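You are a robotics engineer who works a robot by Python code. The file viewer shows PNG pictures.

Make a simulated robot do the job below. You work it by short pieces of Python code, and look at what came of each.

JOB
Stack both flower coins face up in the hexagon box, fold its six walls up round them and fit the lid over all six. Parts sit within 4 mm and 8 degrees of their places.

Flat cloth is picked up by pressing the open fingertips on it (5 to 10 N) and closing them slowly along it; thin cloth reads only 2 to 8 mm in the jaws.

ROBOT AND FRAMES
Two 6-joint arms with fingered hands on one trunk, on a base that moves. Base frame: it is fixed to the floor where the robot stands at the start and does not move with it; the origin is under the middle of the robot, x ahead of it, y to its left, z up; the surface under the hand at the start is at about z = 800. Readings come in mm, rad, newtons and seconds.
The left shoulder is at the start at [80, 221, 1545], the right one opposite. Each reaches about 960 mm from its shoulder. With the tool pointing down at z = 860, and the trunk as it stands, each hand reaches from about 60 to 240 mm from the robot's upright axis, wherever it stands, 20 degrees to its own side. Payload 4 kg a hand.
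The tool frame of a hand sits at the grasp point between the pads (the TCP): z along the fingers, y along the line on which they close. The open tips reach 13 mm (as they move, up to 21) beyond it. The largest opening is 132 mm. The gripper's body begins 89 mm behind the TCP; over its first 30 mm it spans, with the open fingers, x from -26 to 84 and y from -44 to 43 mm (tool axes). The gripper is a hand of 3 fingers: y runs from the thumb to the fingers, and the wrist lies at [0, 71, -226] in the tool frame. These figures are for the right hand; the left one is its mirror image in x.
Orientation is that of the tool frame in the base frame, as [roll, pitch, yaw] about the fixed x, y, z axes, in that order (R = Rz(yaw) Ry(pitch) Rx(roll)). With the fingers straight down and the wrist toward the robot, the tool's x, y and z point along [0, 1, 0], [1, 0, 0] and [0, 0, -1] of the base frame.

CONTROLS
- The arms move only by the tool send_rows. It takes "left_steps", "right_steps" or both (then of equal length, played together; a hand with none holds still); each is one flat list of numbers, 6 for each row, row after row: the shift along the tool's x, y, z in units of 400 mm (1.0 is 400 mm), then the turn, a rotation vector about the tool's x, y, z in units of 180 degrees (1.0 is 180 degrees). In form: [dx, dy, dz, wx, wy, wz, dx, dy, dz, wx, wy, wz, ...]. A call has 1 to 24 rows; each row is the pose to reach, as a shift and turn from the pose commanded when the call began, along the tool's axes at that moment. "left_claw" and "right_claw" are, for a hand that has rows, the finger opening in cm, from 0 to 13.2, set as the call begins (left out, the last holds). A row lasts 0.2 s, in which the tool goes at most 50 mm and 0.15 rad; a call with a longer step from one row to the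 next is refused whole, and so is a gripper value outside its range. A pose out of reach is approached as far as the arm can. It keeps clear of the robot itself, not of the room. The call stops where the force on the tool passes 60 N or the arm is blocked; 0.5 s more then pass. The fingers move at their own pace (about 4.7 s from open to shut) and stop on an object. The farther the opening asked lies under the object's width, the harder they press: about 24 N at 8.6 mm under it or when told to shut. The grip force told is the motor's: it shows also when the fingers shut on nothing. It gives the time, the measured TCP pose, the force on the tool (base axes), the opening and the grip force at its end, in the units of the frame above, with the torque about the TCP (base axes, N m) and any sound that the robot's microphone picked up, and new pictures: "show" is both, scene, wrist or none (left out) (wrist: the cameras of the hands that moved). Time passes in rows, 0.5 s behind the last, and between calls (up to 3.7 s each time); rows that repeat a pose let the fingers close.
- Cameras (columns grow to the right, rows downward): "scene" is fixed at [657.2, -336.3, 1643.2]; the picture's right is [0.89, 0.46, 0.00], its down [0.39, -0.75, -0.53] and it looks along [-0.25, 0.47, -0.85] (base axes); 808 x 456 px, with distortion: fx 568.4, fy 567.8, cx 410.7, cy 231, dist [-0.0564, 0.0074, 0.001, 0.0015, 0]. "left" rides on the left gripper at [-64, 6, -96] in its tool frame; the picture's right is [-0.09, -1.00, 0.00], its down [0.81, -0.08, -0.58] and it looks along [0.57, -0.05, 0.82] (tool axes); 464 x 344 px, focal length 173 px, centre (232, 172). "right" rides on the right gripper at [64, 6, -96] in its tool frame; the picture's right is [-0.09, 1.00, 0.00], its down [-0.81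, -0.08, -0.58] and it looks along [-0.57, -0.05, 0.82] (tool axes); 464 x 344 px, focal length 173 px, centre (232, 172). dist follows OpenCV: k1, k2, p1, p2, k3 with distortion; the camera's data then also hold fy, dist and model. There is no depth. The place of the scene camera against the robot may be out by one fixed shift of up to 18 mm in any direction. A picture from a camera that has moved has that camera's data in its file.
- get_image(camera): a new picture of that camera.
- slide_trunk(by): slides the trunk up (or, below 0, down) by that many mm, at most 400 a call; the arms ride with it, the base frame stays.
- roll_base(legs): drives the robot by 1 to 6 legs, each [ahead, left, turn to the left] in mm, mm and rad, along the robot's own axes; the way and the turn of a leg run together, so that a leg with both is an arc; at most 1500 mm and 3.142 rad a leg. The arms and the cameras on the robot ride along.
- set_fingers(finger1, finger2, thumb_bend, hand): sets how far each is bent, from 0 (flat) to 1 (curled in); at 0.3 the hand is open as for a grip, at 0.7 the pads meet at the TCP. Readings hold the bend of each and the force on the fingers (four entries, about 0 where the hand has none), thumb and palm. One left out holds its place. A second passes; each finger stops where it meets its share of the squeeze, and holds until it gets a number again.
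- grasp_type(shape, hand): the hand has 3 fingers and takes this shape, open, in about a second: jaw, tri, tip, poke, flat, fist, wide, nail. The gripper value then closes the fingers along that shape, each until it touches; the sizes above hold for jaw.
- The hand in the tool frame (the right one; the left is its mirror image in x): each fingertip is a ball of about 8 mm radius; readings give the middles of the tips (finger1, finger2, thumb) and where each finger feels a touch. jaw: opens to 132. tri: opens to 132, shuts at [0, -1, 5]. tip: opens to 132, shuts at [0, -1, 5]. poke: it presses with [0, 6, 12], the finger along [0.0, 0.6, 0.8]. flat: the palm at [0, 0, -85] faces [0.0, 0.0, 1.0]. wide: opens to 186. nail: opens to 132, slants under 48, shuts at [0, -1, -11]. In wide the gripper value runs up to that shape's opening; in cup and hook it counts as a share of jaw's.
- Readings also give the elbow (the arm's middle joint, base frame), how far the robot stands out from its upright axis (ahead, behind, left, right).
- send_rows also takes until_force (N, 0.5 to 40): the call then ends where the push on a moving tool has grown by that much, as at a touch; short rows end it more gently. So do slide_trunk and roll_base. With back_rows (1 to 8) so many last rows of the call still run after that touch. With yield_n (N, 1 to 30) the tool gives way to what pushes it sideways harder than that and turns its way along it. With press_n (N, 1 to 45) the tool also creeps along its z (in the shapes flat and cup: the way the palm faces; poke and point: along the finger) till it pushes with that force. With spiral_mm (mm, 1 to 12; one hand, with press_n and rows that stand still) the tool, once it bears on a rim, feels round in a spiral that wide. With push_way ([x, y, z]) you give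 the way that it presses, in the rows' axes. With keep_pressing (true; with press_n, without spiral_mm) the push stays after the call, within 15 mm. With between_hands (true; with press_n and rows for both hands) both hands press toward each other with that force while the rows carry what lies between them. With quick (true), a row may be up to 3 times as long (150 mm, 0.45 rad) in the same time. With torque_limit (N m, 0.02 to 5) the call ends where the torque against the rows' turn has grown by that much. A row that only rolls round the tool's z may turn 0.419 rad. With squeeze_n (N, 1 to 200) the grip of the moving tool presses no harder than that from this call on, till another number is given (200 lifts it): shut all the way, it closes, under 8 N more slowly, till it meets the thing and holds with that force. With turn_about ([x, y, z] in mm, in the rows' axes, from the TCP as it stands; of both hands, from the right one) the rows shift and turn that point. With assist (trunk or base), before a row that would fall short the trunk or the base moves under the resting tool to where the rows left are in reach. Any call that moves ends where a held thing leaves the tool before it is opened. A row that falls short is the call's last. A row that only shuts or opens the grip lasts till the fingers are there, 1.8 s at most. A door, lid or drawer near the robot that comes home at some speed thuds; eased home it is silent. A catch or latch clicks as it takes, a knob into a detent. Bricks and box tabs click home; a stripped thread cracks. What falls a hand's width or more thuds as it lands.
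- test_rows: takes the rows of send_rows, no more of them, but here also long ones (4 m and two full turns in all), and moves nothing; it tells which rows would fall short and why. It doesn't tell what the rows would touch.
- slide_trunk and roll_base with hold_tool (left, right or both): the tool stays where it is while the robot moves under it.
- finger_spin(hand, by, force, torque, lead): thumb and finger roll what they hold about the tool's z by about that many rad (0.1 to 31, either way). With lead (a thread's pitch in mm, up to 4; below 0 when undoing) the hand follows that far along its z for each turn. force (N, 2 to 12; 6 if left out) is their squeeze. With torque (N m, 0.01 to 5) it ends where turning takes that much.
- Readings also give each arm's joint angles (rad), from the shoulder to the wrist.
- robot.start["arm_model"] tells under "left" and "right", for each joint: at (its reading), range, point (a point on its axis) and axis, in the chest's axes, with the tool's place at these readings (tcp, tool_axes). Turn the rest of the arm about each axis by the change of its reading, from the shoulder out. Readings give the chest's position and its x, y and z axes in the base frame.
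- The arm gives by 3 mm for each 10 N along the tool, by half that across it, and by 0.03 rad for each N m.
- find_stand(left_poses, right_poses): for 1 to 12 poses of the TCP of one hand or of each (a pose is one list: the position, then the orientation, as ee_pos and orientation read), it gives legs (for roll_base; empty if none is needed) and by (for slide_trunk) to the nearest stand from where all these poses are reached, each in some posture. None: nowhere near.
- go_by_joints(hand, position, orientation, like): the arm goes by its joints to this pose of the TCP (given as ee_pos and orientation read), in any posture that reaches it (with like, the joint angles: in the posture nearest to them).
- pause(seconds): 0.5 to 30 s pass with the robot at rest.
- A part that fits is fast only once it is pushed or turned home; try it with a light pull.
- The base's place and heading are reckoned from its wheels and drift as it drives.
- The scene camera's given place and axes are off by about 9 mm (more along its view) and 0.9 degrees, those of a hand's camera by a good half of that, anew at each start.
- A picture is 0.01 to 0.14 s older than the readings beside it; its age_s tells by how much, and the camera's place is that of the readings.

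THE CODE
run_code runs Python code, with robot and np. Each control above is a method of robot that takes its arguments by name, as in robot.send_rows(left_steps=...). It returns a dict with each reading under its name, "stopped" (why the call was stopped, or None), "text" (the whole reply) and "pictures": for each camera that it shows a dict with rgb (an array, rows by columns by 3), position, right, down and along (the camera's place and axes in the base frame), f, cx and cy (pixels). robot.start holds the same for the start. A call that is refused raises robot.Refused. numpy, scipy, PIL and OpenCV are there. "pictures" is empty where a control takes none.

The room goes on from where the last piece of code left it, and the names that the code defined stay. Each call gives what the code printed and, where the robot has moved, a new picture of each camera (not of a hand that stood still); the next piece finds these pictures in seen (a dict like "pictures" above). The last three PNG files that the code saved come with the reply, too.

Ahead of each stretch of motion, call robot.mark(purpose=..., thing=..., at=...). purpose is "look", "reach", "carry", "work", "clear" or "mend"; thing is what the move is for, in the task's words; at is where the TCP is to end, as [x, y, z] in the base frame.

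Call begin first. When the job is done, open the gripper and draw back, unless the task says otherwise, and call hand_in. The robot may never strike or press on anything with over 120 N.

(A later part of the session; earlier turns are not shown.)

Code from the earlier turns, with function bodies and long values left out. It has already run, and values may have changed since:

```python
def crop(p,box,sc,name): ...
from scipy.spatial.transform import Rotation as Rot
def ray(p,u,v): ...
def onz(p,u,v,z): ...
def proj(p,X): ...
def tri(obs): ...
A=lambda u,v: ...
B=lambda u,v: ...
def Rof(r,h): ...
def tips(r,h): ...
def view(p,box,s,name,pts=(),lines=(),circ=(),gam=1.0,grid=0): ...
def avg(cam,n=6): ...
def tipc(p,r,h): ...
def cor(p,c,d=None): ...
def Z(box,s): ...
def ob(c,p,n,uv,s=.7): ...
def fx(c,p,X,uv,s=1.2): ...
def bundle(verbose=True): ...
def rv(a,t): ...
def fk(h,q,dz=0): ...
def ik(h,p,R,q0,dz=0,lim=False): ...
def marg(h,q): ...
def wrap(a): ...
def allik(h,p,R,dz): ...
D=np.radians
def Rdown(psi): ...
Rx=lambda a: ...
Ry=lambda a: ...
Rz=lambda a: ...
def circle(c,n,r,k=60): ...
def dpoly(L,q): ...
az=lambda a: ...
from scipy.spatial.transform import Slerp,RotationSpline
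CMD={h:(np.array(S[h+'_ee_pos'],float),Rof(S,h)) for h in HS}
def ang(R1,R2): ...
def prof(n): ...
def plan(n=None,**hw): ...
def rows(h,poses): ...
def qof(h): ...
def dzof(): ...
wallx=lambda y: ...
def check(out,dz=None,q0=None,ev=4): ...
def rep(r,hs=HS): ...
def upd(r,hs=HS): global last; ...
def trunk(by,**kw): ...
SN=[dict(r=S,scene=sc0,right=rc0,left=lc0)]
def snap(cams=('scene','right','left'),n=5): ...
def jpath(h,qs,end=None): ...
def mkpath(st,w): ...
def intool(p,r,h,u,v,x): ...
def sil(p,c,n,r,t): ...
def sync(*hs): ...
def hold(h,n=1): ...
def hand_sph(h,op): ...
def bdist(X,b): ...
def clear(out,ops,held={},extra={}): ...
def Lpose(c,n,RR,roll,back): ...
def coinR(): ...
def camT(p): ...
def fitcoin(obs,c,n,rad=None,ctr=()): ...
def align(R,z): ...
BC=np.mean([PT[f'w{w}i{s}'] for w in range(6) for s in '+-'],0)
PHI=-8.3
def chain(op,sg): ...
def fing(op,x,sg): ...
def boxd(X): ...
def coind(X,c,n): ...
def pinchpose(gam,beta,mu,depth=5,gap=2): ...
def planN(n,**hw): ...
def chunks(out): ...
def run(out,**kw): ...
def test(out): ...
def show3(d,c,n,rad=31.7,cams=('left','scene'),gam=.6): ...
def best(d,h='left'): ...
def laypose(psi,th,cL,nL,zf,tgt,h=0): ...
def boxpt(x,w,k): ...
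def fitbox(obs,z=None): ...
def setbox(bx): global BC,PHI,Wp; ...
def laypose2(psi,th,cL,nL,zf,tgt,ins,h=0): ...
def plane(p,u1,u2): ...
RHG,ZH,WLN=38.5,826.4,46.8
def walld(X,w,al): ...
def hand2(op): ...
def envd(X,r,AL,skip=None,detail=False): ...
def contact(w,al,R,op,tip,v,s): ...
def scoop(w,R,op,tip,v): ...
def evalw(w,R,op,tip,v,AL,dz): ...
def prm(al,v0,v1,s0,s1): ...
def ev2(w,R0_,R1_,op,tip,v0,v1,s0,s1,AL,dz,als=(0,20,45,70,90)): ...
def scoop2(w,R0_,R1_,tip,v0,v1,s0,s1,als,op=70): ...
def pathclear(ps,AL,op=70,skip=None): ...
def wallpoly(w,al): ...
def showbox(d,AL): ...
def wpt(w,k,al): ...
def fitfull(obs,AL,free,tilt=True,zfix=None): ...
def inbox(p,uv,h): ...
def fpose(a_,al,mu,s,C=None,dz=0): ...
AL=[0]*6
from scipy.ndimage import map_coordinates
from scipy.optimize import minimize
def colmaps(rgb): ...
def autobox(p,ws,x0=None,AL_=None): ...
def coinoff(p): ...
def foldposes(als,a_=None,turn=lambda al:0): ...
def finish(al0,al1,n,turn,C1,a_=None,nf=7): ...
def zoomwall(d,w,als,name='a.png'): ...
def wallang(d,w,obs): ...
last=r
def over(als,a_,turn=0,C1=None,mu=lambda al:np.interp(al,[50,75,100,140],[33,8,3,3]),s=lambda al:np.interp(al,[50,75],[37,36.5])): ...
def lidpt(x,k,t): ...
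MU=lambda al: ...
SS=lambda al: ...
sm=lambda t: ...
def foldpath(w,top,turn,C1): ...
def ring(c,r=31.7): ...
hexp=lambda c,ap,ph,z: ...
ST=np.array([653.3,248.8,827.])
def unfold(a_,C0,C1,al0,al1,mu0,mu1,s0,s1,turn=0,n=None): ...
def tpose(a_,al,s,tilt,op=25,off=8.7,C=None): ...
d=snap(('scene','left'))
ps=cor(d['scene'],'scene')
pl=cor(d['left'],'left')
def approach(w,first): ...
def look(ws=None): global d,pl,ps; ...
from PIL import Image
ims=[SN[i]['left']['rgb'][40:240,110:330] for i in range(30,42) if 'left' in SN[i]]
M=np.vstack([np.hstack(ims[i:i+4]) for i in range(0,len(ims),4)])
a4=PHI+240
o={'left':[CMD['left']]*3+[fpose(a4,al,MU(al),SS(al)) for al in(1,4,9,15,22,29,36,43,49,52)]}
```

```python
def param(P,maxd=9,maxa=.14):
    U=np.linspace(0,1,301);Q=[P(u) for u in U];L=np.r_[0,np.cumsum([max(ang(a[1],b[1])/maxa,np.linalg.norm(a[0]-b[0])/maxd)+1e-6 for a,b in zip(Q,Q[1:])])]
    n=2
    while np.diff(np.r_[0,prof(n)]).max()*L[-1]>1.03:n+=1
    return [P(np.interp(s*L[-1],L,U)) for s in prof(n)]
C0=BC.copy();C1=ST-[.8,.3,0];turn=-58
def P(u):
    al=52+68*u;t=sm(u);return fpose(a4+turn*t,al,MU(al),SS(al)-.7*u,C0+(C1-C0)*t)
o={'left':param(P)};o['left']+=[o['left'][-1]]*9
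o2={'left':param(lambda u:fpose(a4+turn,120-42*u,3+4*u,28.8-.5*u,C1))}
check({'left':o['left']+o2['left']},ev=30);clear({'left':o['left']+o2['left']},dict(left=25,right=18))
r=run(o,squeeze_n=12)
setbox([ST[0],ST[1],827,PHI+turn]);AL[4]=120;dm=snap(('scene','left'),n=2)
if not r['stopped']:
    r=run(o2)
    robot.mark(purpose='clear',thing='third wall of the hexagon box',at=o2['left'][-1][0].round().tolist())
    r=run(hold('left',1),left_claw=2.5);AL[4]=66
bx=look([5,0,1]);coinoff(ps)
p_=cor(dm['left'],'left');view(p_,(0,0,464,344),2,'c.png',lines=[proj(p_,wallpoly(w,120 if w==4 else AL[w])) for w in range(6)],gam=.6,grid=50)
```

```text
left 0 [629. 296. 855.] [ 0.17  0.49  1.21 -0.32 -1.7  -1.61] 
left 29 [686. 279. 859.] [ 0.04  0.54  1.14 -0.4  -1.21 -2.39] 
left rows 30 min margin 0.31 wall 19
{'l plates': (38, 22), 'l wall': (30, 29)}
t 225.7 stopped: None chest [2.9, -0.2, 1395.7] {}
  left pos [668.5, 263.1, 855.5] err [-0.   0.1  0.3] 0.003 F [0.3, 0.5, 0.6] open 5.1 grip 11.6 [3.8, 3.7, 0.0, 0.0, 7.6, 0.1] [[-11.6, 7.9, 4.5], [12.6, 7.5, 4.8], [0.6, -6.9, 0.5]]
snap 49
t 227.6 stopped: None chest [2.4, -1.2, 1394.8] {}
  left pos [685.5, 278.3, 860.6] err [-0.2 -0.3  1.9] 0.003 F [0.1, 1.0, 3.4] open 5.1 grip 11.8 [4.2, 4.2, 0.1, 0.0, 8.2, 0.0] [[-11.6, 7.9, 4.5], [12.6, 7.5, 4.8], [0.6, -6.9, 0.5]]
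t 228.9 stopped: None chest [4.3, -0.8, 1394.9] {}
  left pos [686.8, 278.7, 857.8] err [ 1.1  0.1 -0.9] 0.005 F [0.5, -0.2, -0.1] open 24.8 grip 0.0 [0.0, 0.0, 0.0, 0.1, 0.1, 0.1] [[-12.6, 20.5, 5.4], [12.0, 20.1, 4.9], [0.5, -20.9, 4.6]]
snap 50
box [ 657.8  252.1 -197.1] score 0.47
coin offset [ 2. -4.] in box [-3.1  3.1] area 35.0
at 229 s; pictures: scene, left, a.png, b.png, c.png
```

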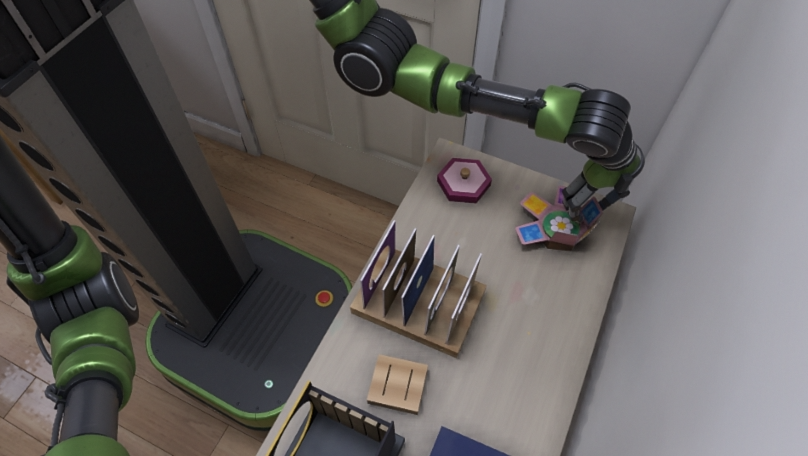

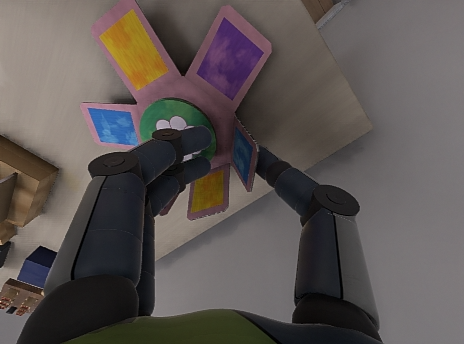

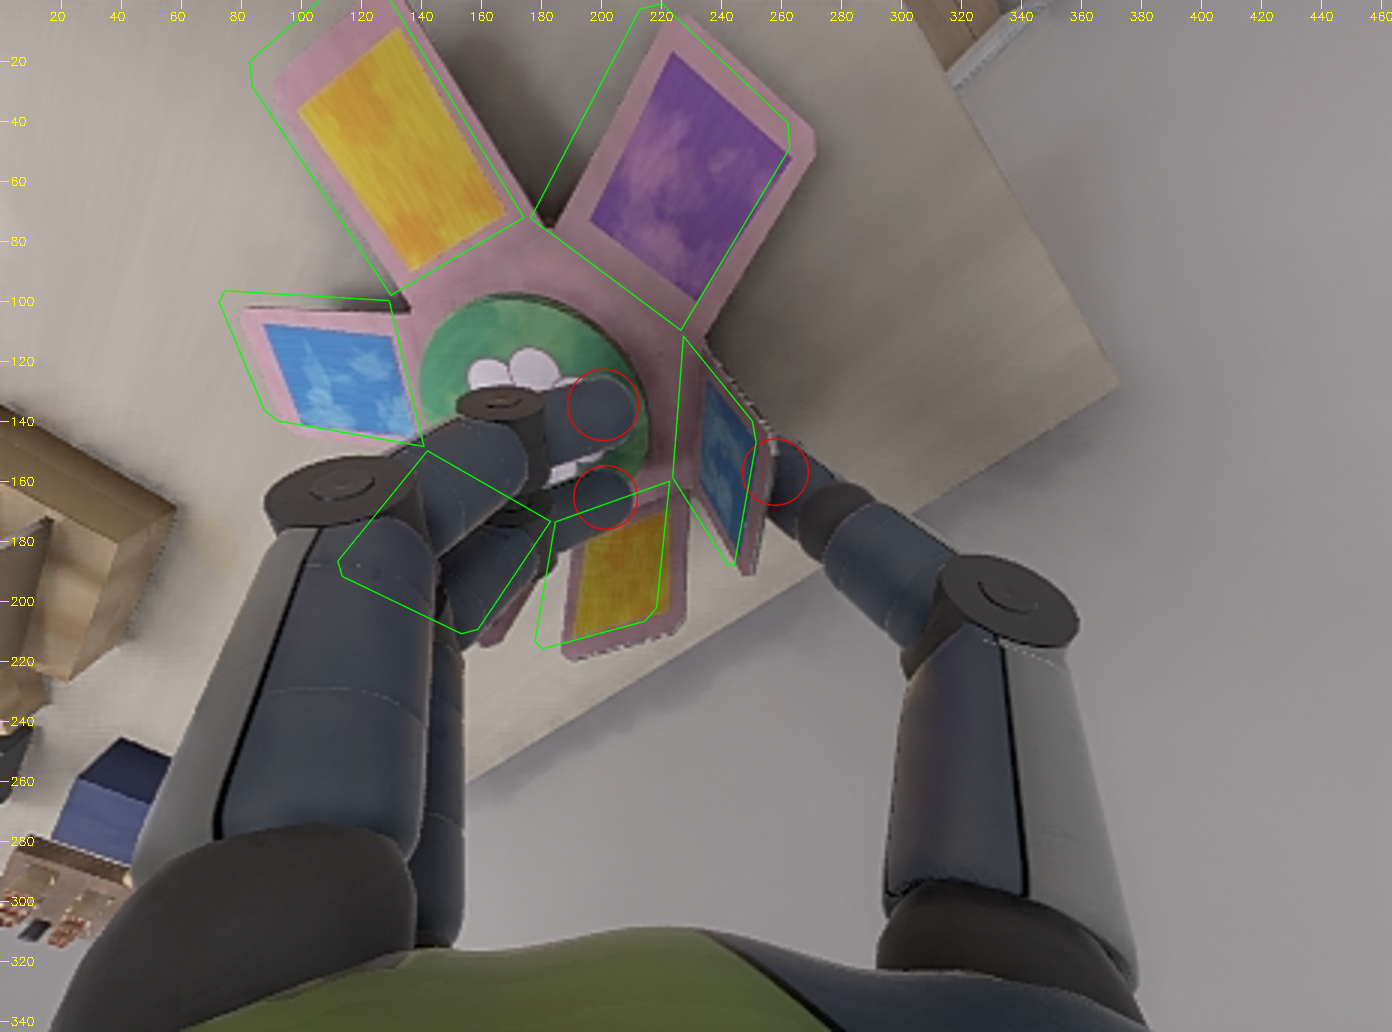

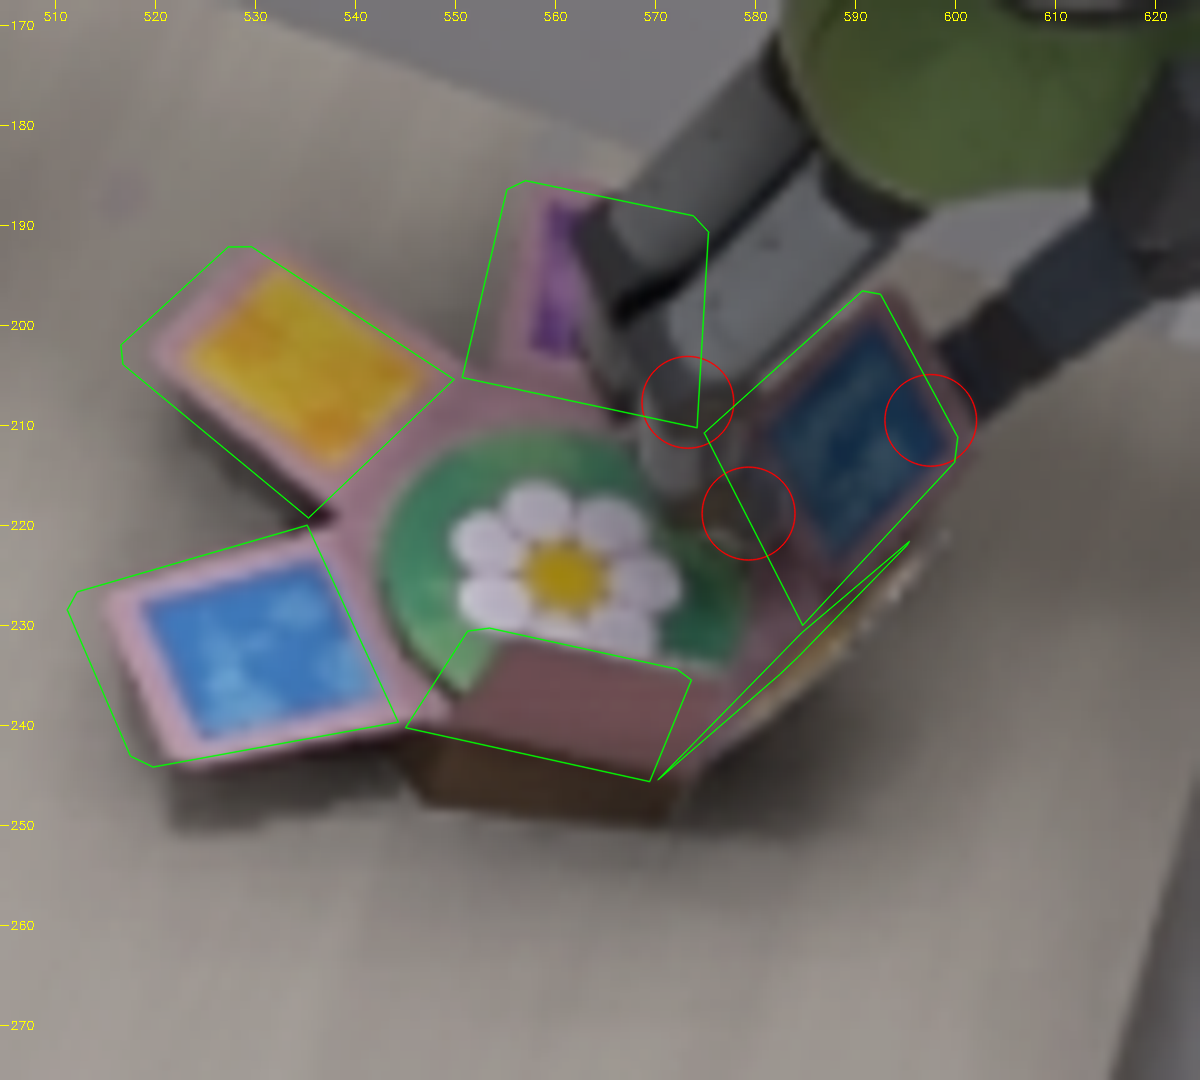

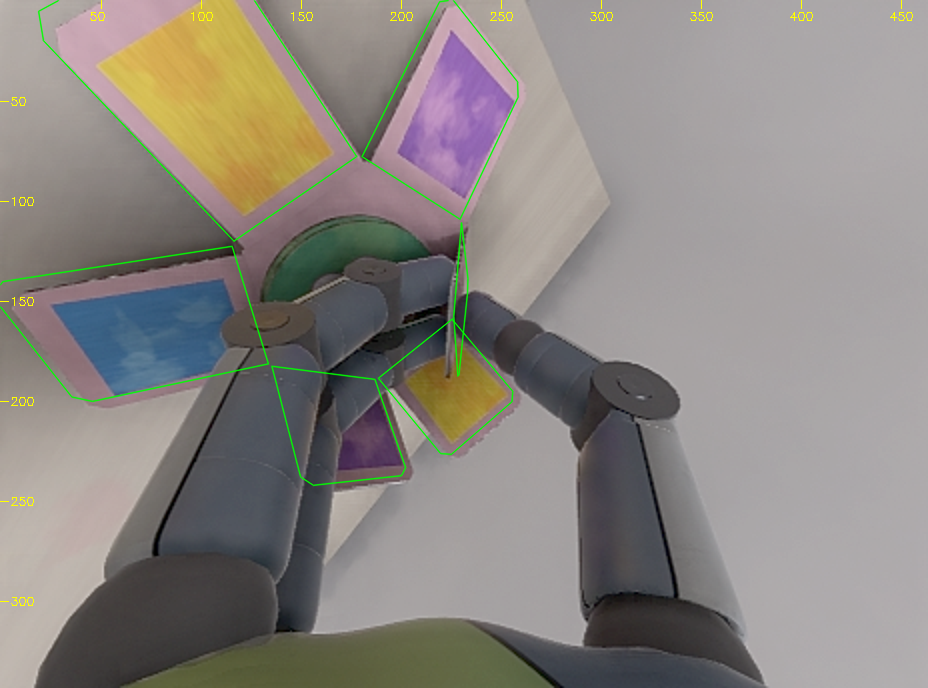

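```python
setbox(bx);coinoff(ps)
p1=cor(SN[46]['left'],'left');p2=cor(SN[44]['scene'],'scene')
view(p1,(215,70,295,180),9,'a.png',lines=[proj(p1,hexp(ST,36.5,-8.3,z)) for z in(825,)],gam=.5,grid=10)
view(p2,(545,205,595,258),18,'b.png',lines=[proj(p2,hexp(ST,36.5,-8.3,z)) for z in(801,825)],gam=.5,grid=10)
view(ps,(530,225,585,258),18,'c.png',lines=[proj(ps,hexp(ST,36.5,-8.3,z)) for z in(801,825)],gam=.5,grid=10)
```

```text
coin offset [-2.5 -7.2] in box [0.2 7.6] area 35.0
at 229 s; pictures: a.png, b.png, c.png
```

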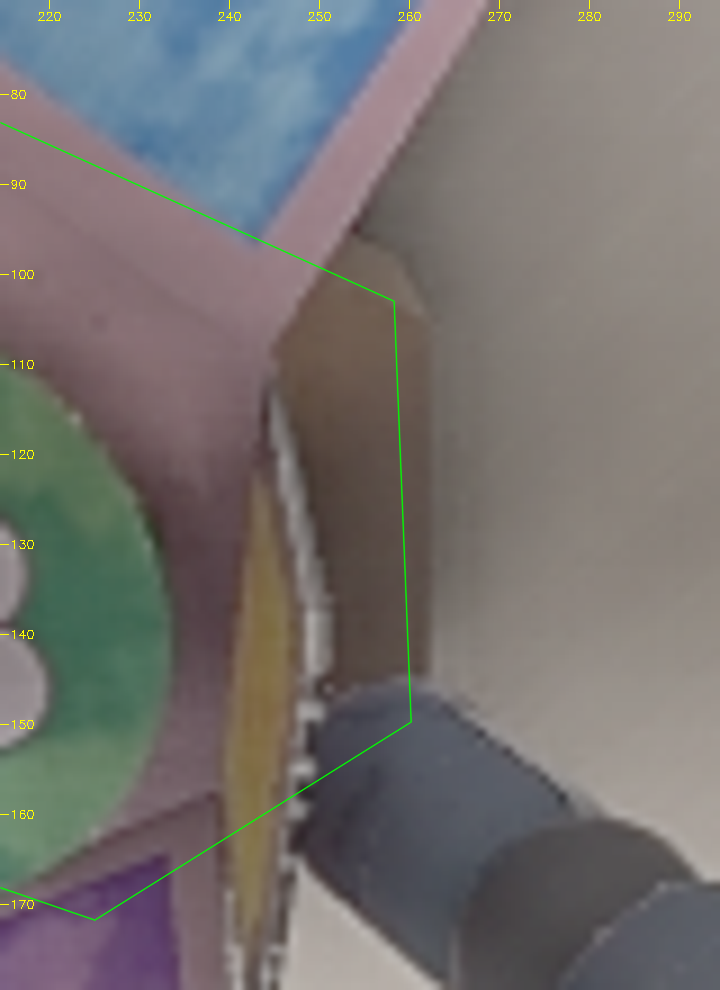

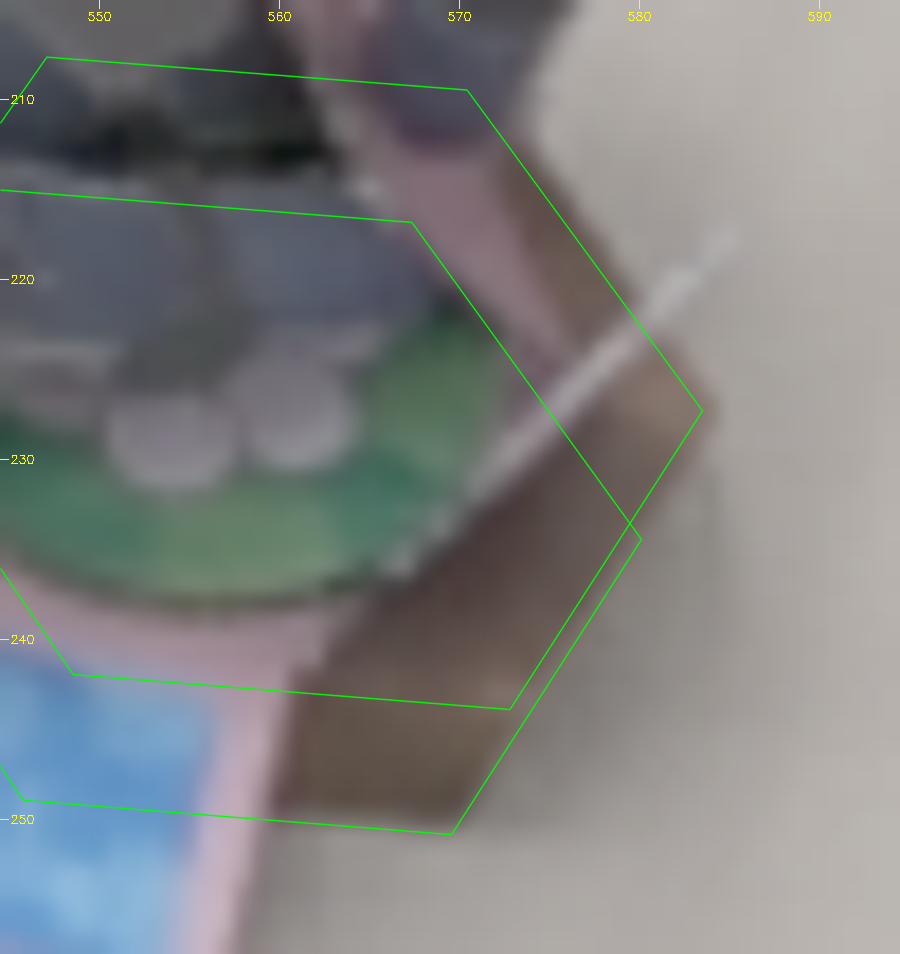

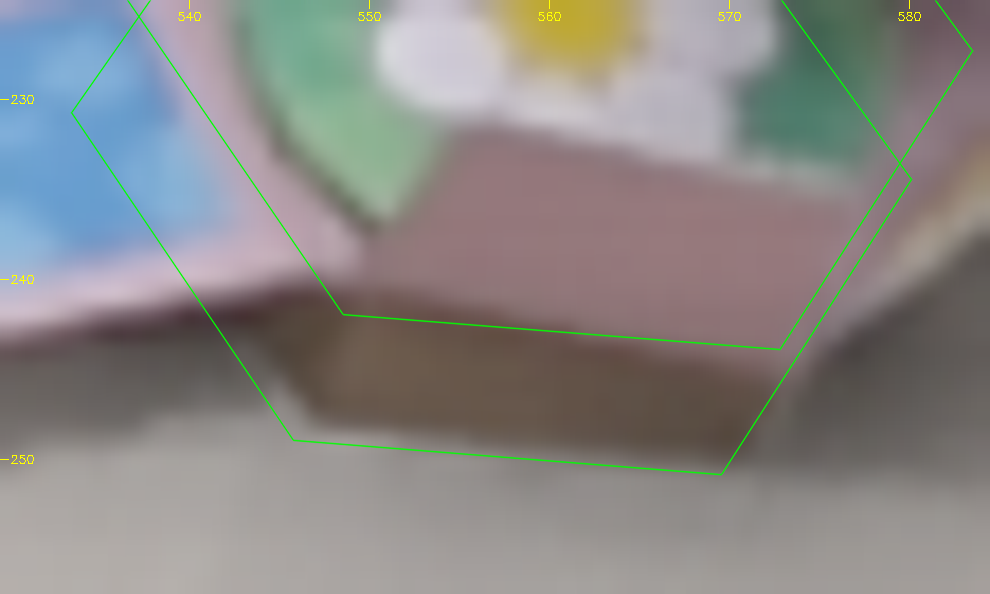

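```python
ST=np.array([653.8,249.6,827.])
a4=PHI+240;p0,R0=CMD['left'];e=az(a4)
o={'left':[(p0-e*16.5*s,R0) for s in prof(4)]}
robot.mark(purpose='mend',thing='hexagon box',at=o['left'][-1][0].round().tolist())
r=run(o)
setbox(np.r_[BC-10*e,PHI]);d=snap(('scene',),n=3);ps=cor(d['scene'],'scene');bx=autobox(ps,[0,1]);setbox(bx)
o={'left':approach(5,[e*11+[0,0,3],e*20+[0,0,30]])}
o['left']=[(CMD['left'][0]+e*9+[0,0,2],R0)]+[q for q in o['left'][:3] if q[0][2]>p0[2]+10]+o['left'][3:]
print([p.round(0).tolist() for p,R in o['left']])
check(o,ev=30);clear(o,dict(left=25,right=18));pathclear(o['left'],AL,25)
```

```text
t 230.1 stopped: None chest [4.1, -0.8, 1394.9] {}
  left pos [673.7, 268.0, 858.6] err [ 0.1  0.7 -0.1] 0.005 F [-0.2, -0.4, 0.1] open 24.6 grip 0.1 [0.1, 0.2, 0.1, 0.0, 0.1, 0.0] [[-12.6, 20.5, 5.4], [12.0, 20.1, 4.9], [-0.7, -21.5, 4.2]]
snap 51
box [ 650.9  245.2 -196.8] score 0.59
[[680.0, 273.0, 861.0], [687.0, 279.0, 882.0], [687.0, 286.0, 889.0], [680.0, 294.0, 888.0], [670.0, 302.0, 886.0], [659.0, 309.0, 884.0], [650.0, 315.0, 881.0], [643.0, 320.0, 875.0], [638.0, 325.0, 861.0], [634.0, 329.0, 845.0], [631.0, 331.0, 835.0], [631.0, 331.0, 832.0], [631.0, 329.0, 831.0], [632.0, 325.0, 830.0], [633.0, 320.0, 830.0], [634.0, 318.0, 830.0]]
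left 0 [680. 273. 861.] [ 0.03  0.52  1.18 -0.4  -1.23 -2.39] 
left 15 [634. 318. 830.] [ 0.32  0.53  1.04 -0.03 -1.57 -1.66] 
left rows 16 min margin 0.41 wall 20
{'l wall': (21, 2)}
{'base': (12.8, 15), 'w4': (0.9, 0), 'w5': (3.3, 13), 'table': (3.5, 15)}
at 230 s; pictures: scene, left
```

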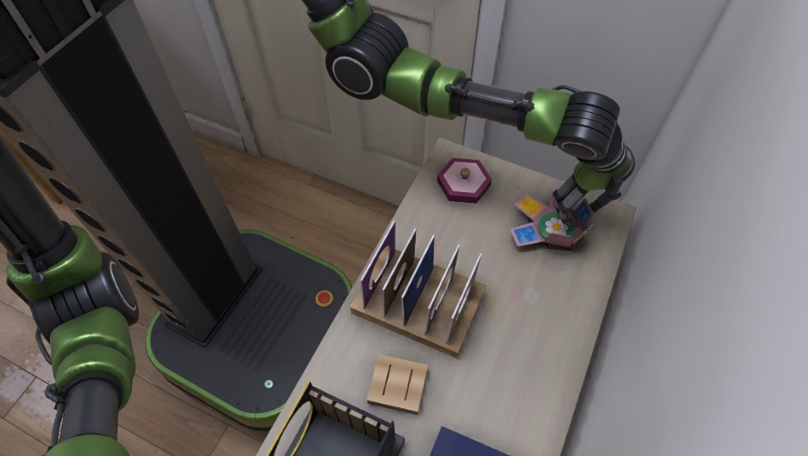

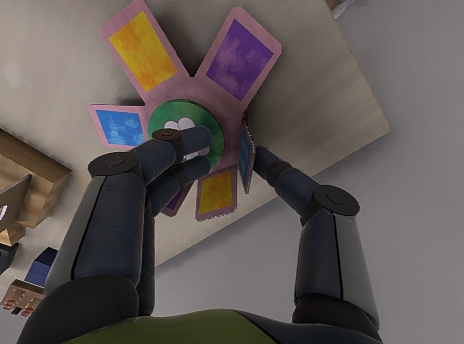

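```python
robot.mark(purpose='reach',thing='fourth wall of the hexagon box',at=o['left'][-1][0].round().tolist())
r=run(o);bx=look([0,1]);setbox(bx)
a5=PHI+300
for top in(112,116,120):
    pathclear([fpose(a5,top,0,29.3)],AL,1,skip=5);pathclear([fpose(a5,top,0,29.3)],[0,0,76,66,90,0],1,skip=5)
```

```text
t 233.7 stopped: None chest [4.0, -0.3, 1394.9] {}
  left pos [634.5, 317.5, 829.8] err [ 0.7 -0.6 -0.2] 0.006 F [0.6, 1.3, 0.5] open 24.6 grip 0.0 [0.1, 0.1, 0.0, 0.1, 0.0, 0.0] [[-12.6, 20.5, 5.4], [12.0, 20.1, 4.9], [-0.7, -21.5, 4.2]]
snap 52
box [ 650.8  245.1 -196.7] score 0.59
{'base': (7.0, 0), 'w2': (8.5, 0)}
{'base': (7.0, 0), 'w2': (12.0, 0), 'w4': (9.9, 0)}
{'base': (5.9, 0), 'w2': (3.3, 0), 'w3': (12.1, 0)}
{'base': (5.9, 0), 'w2': (6.8, 0), 'w4': (10.7, 0)}
{'base': (4.7, 0), 'w2': (-1.1, 0), 'w3': (9.7, 0)}
{'base': (4.7, 0), 'w2': (2.3, 0), 'w4': (11.5, 0)}
at 234 s; pictures: scene, left, a.png, b.png
```

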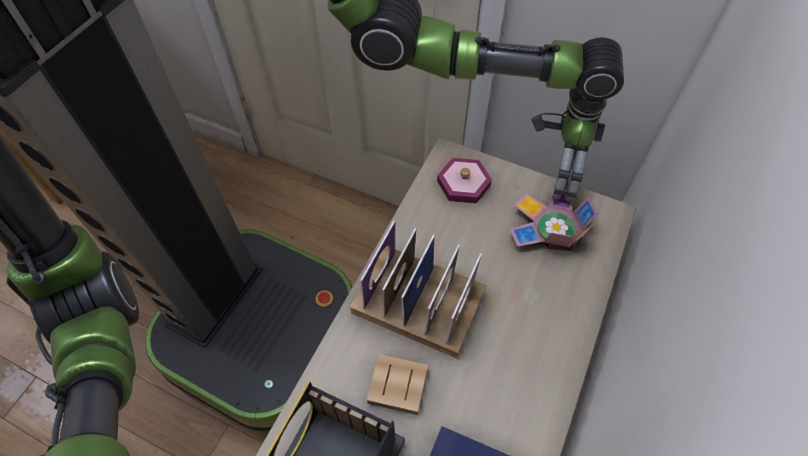

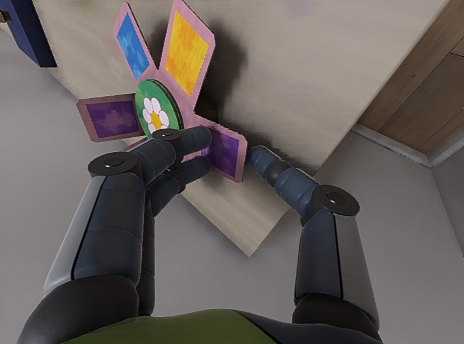

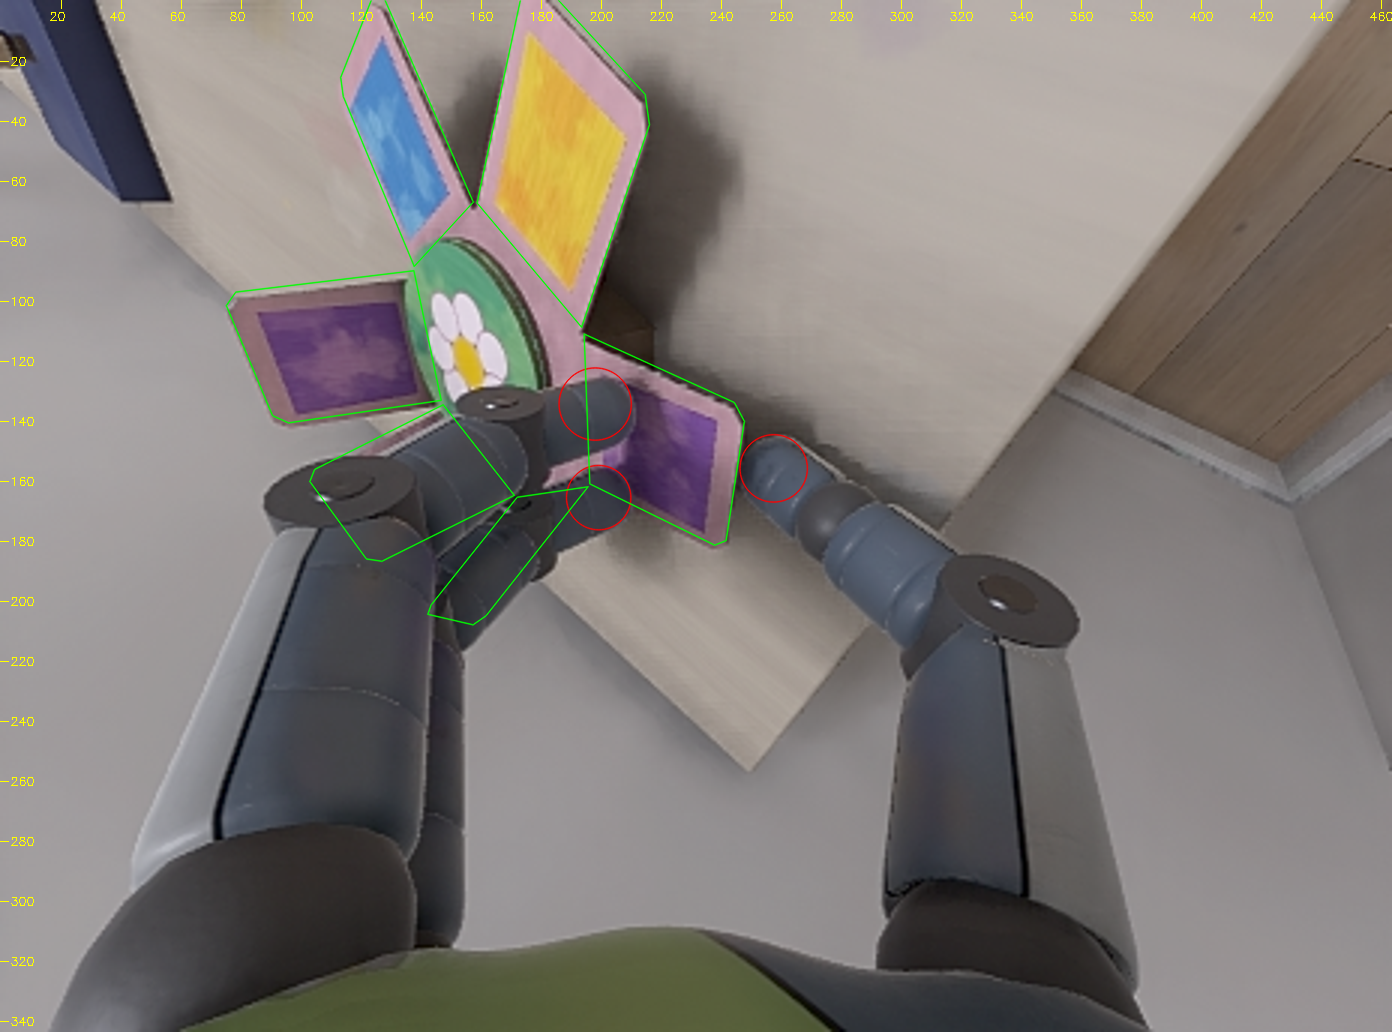

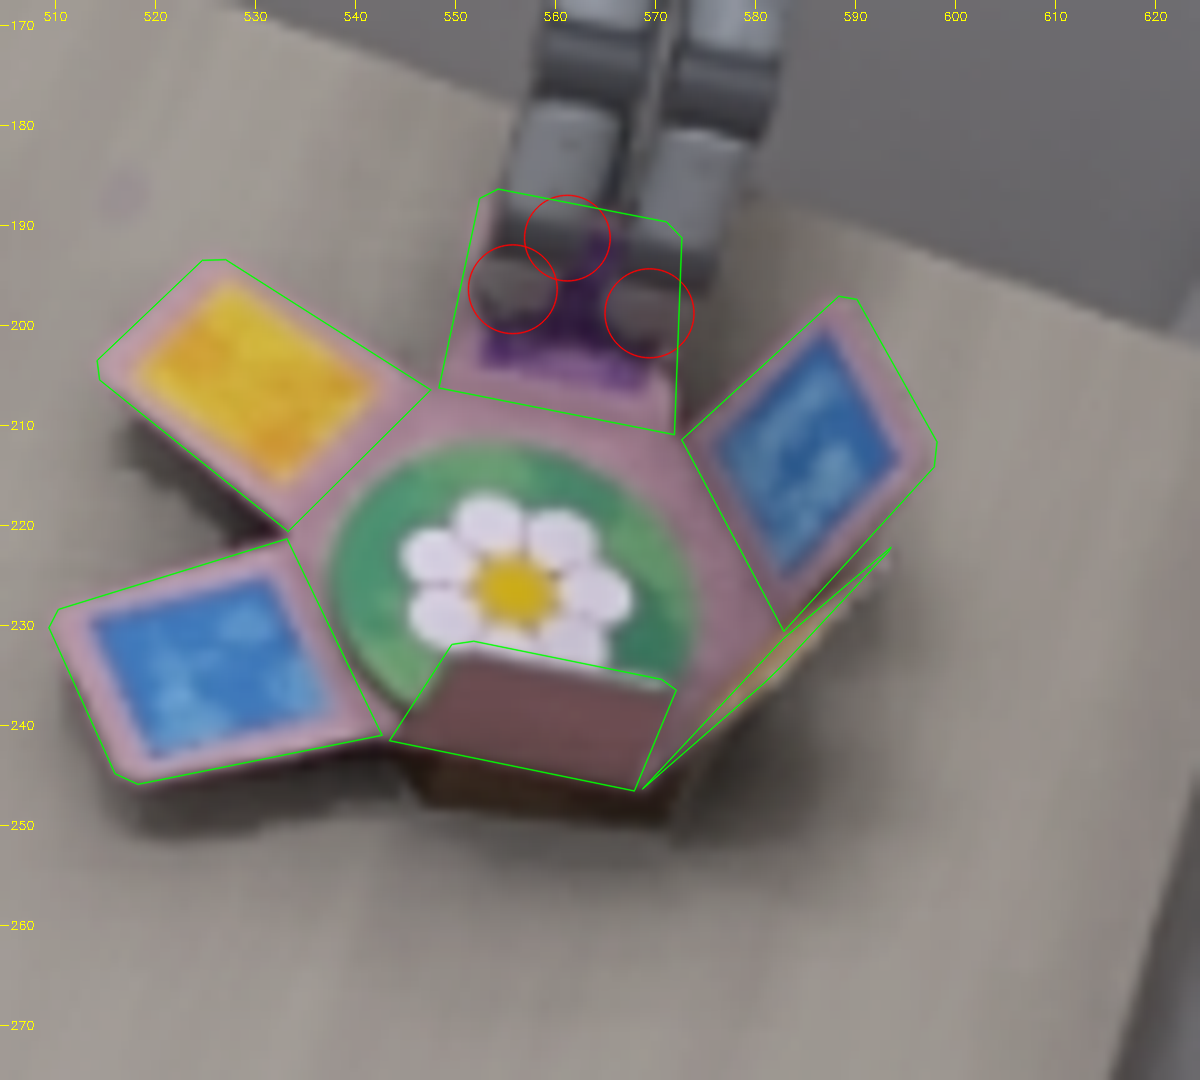

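```python
MU2=lambda al:np.interp(al,[0,45,52,70,95,140],[52,17,14,6,0,0])
def ball(al,s,off=8.7):return np.array([RHG+s*np.cos(D(al))+off*np.sin(D(al)),s*np.sin(D(al))-off*np.cos(D(al))])
def ppose(a_,A,B,C=None):
    C=BC if C is None else C;tilt=np.degrees(np.arctan2(A[1]-B[1],A[0]+B[0]));R=Rdown(a_+180)@Rx(tilt)
    m=np.r_[C[:2],ZH+(A[1]+B[1])/2]+az(a_)*(A[0]-B[0])/2
    return m-R@[0,-.3,4.7],R
def pop(A,B):return np.hypot(A[1]-B[1],A[0]+B[0])-16.8
def foldall(w,top,turn,C1,back=78):
    a_=PHI+60*w;C0=BC.copy()
    s1=[CMD['left']]*3+[fpose(a_,al,MU2(al),SS(al)) for al in(1,4,9,15,22,29,36,43,49)]
    s2=param(lambda u:fpose(a_+turn*sm(u),52+(top-52)*u,MU2(52+(top-52)*u),29.8-.6*u,C0+(C1-C0)*sm(u)))
    s3=param(lambda u:fpose(a_+turn,top+(back-top)*u,0,29.2,C1))
    return s1+s2,[s2[-1]]*8+s3
CN=ST-6*az(105);turn=-58
f1,f2=foldall(5,115,turn,CN);print(len(f1),len(f2))
check({'left':f1+f2},ev=60);clear({'left':f1+f2},dict(left=25,right=18))
def straddle(a_,C,p0R0,rA=74,rB=60):
    sv=CMD['left'];CMD['left']=p0R0;p0,R0=p0R0;Pt=ppose(a_,(rA,62),(rB,62),C);Pd=ppose(a_,(rA,37),(rB,38),C);sl=Slerp([0,1],Rot.from_matrix([R0,Pt[1]]));CMD['left']=sv
    up=np.r_[p0[:2],Pt[0][2]]+az(a_)*5
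    L=[p0R0]*2+[(p0+az(a_)*4,R0),(p0+az(a_)*5+[0,0,2],R0),(p0+az(a_)*6+[0,0,12],R0),(p0+az(a_)*6+[0,0,25],sl(.05).as_matrix()),(up,sl(.1).as_matrix())]
    L+=[(up+(Pt[0]-up)*s,sl(.1+.9*min(s,1)).as_matrix()) for s in prof(12)]
    return L,[(Pt[0]+(Pd[0]-Pt[0])*s,Pd[1]) for s in prof(4)],rA+rB-16.8
g1,g2,op=straddle(a5+turn,CN,f2[-1]);print(op);clear({'left':g1[:8]},dict(left=70,right=18));clear({'left':g1[12:]+g2},dict(left=118,right=18));check({'left':g1+g2},ev=60)
```

```text
25 15
left 0 [634. 318. 830.] [ 0.32  0.53  1.04 -0.03 -1.57 -1.66] 
left 39 [687. 276. 859.] [ 0.07  0.62  1.01 -0.33 -1.27 -2.38] 
left rows 40 min margin 0.31 wall 21
{'l wall': (16, 39)}
117.2
{'l wall': (11, 4)}
{'l wall': (35, 0)}
left 0 [687. 276. 859.] [ 0.07  0.62  1.01 -0.33 -1.27 -2.38] 
left 22 [660. 249. 869.] [-0.04  0.42  1.33 -0.51 -1.29 -2.28] 
left rows 23 min margin 0.60 wall 17
at 234 s; pictures: none, as the robot has not moved
```

```python
CN=np.array([652.,243.3,827]);f1,f2=foldall(5,115,turn,CN);g1,g2,op=straddle(a5+turn,CN-1.5*az(a5+turn),f2[-1])
robot.mark(purpose='work',thing='fourth wall of the hexagon box',at=f2[-1][0].round().tolist())
r=run({'left':f1[:3]+f1[4:]},left_claw=0,squeeze_n=11)
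dm=snap(('scene','left'),n=2);setbox([CN[0],CN[1],827,PHI+turn+1])
if not r['stopped']:r=run({'left':f2})
if not r['stopped']:
    robot.mark(purpose='reach',thing='the two purple walls of the hexagon box',at=g2[-1][0].round().tolist())
    r=run({'left':g1},left_claw=op/10);AL[5]=62
bx=look([0,1]);setbox(bx);coinoff(ps);showbox(d,AL)
p_=cor(dm['left'],'left');view(p_,(0,0,464,344),2,'c.png',lines=[proj(p_,wallpoly(w,115 if w==5 else AL[w])) for w in range(6)],gam=.6,grid=50)
```

```text
t 239.7 stopped: None chest [2.1, -1.5, 1393.7] {}
  left pos [668.3, 261.2, 856.9] err [-0.7  0.7 -0.1] 0.005 F [-0.4, -0.2, -0.2] open 7.6 grip 11.0 [2.9, 2.4, 0.0, 0.1, 5.1, 0.1] [[-11.8, 9.8, 4.8], [12.0, 8.3, 4.2], [-0.6, -6.7, 1.5]]
snap 53
t 243.0 stopped: None chest [3.9, 0.5, 1394.4] {}
  left pos [682.9, 276.4, 859.7] err [-1.1  0.7  0.2] 0.002 F [-1.2, -0.3, 0.3] open 7.1 grip 10.8 [2.8, 2.3, 0.1, 0.0, 5.2, 0.0] [[-11.8, 9.8, 4.8], [12.0, 8.3, 4.2], [-0.6, -6.7, 1.5]]
t 248.5 stopped: None chest [3.6, 0.1, 1394.4] {}
  left pos [655.6, 248.2, 893.3] err [-0.1  1.2  0.2] 0.002 F [-0.2, -0.5, 0.5] open 115.3 grip 0.0 [0.0, 0.1, 0.1, 0.0, 0.0, 0.0] [[-11.9, 65.8, 4.7], [11.9, 65.7, 5.0], [0.2, -68.2, 4.0]]
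snap 54
box [ 652.2  244.6 -255. ] score 0.28
coin offset [-5.6 -3.1] in box [-1.5  6.2] area 35.0
at 249 s; pictures: scene, left, a.png, b.png, c.png
```

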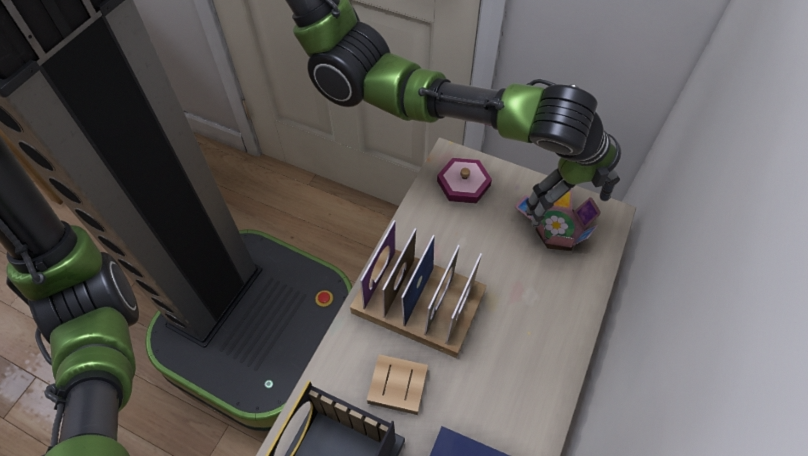

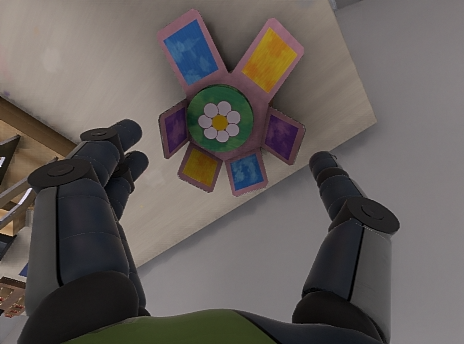

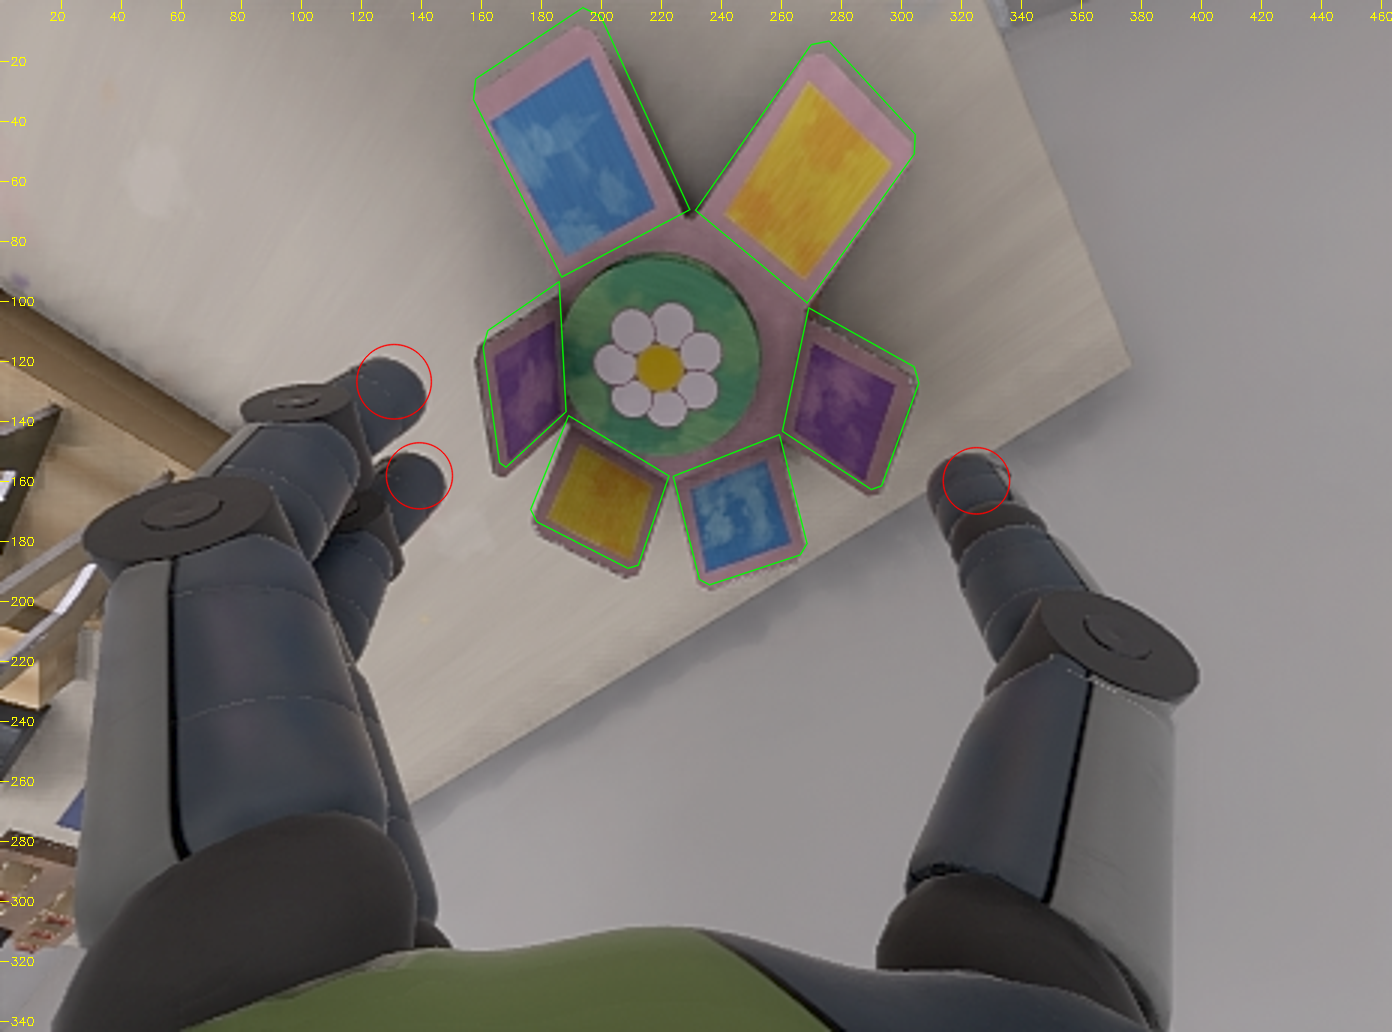

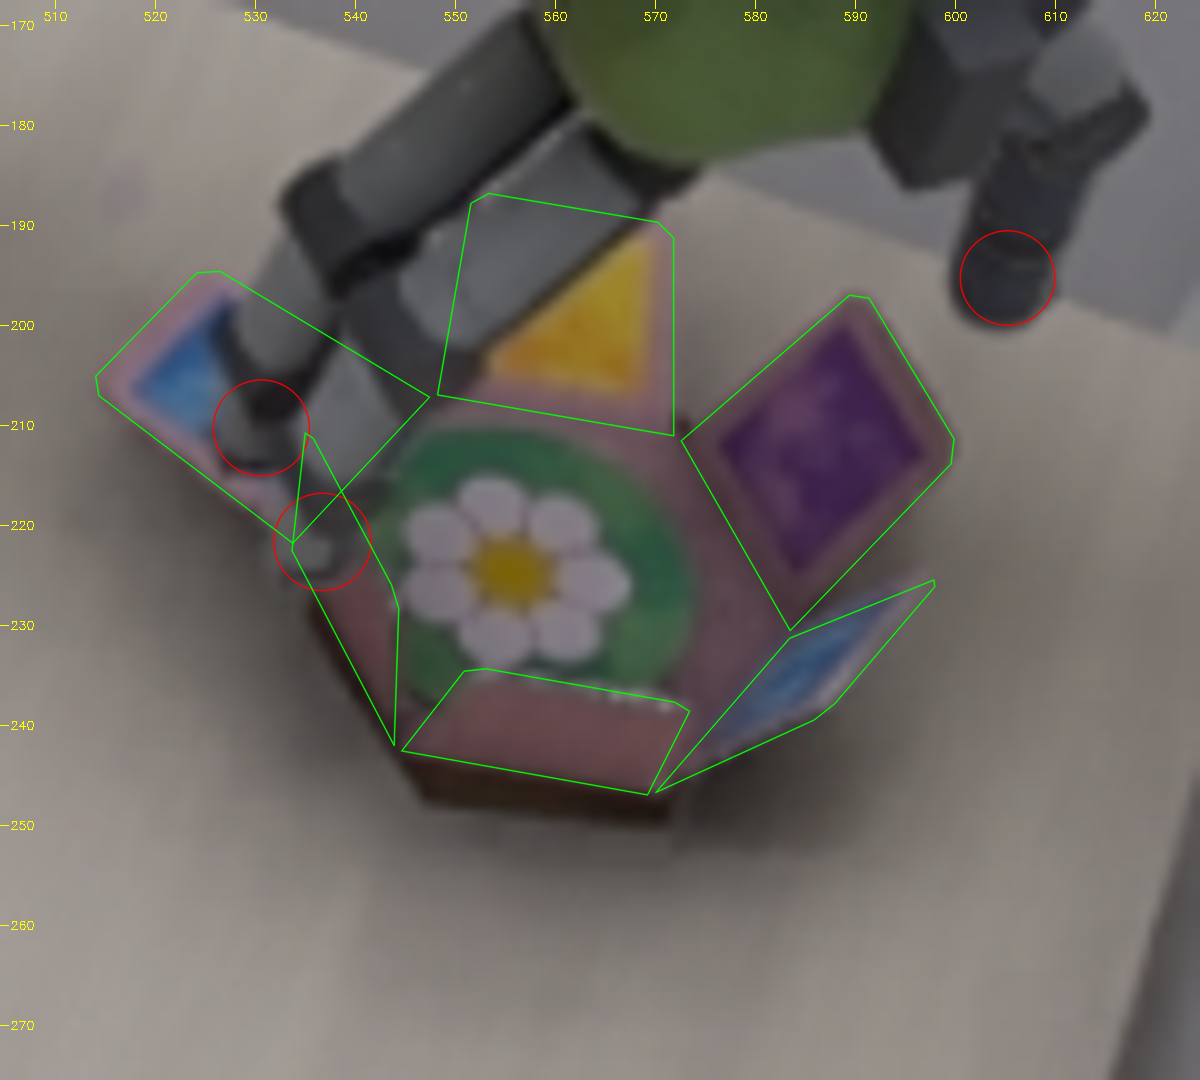

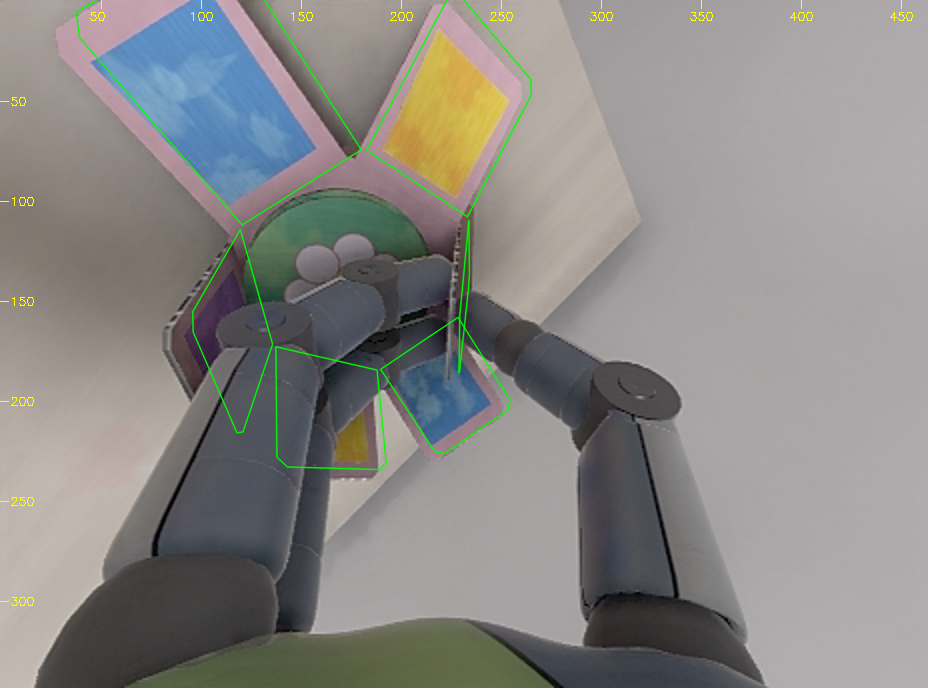

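```python
def autofit(p,ws,free=(),zw=0.02):
    M=colmaps(p['rgb']);t=np.linspace(.08,.92,12)
    def pts(w,al):
        c=[wpt(w,k,al) for k in('i-','i+','o+','o-')];m=np.mean(c,0);I=[];O=[]
        nin=(-az(60*w)*np.sin(D(al))+[0,0,np.cos(D(al))])*.7+[0,0,-.7]
        for a_,b_ in zip(c,c[1:]+c[:1]):
            n=(a_+b_)/2-m;n/=np.linalg.norm(n);E=a_+np.outer(t,b_-a_)+nin
            for e in(.4,1.2,2.2):I+=[E-e*n];O+=[E+e*n]
        return np.vstack(I),np.vstack(O)
    def f(x):
        R=Rz(x[3]);A_=list(AL);tot=0
        for i,w in enumerate(free):A_[w]=x[4+i]
        for w in ws:
            I,O=pts(w,A_[w]);g=lambda X:map_coordinates(M[w%3],proj(p,x[:3]+X@R.T)[:,::-1].T,order=1);tot+=(g(O)-g(I)).mean()
        return tot/len(ws)+zw*.1*(x[2]-827.2)**2
    x=np.r_[BC[:2],827.2,PHI,[AL[w] for w in free]]
    s=minimize(f,x,method='BFGS',options=dict(eps=.05,gtol=1e-4,maxiter=60));print('fit',s.x.round(1),'score %.2f'%-s.fun);return s.x
x=autofit(pl,range(6),[2,3,4,5]);pb=best(d);x=autofit(cor(pb[2],'left'),range(6),[2,3,4,5]);xs=autofit(ps,[0,1,4,5],[4,5],zw=1)
```

```text
fit [ 654.   242.7  828.3 -254.4   78.7   75.8   66.5   62.1] score 0.74
fit [ 653.6  244.1  828.2 -254.3   78.7   74.3   67.8   62.5] score 0.75
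fit [ 652.2  245.2  827.2 -254.7   67.6   61.5] score 0.29
at 249 s; pictures: none, as the robot has not moved
```

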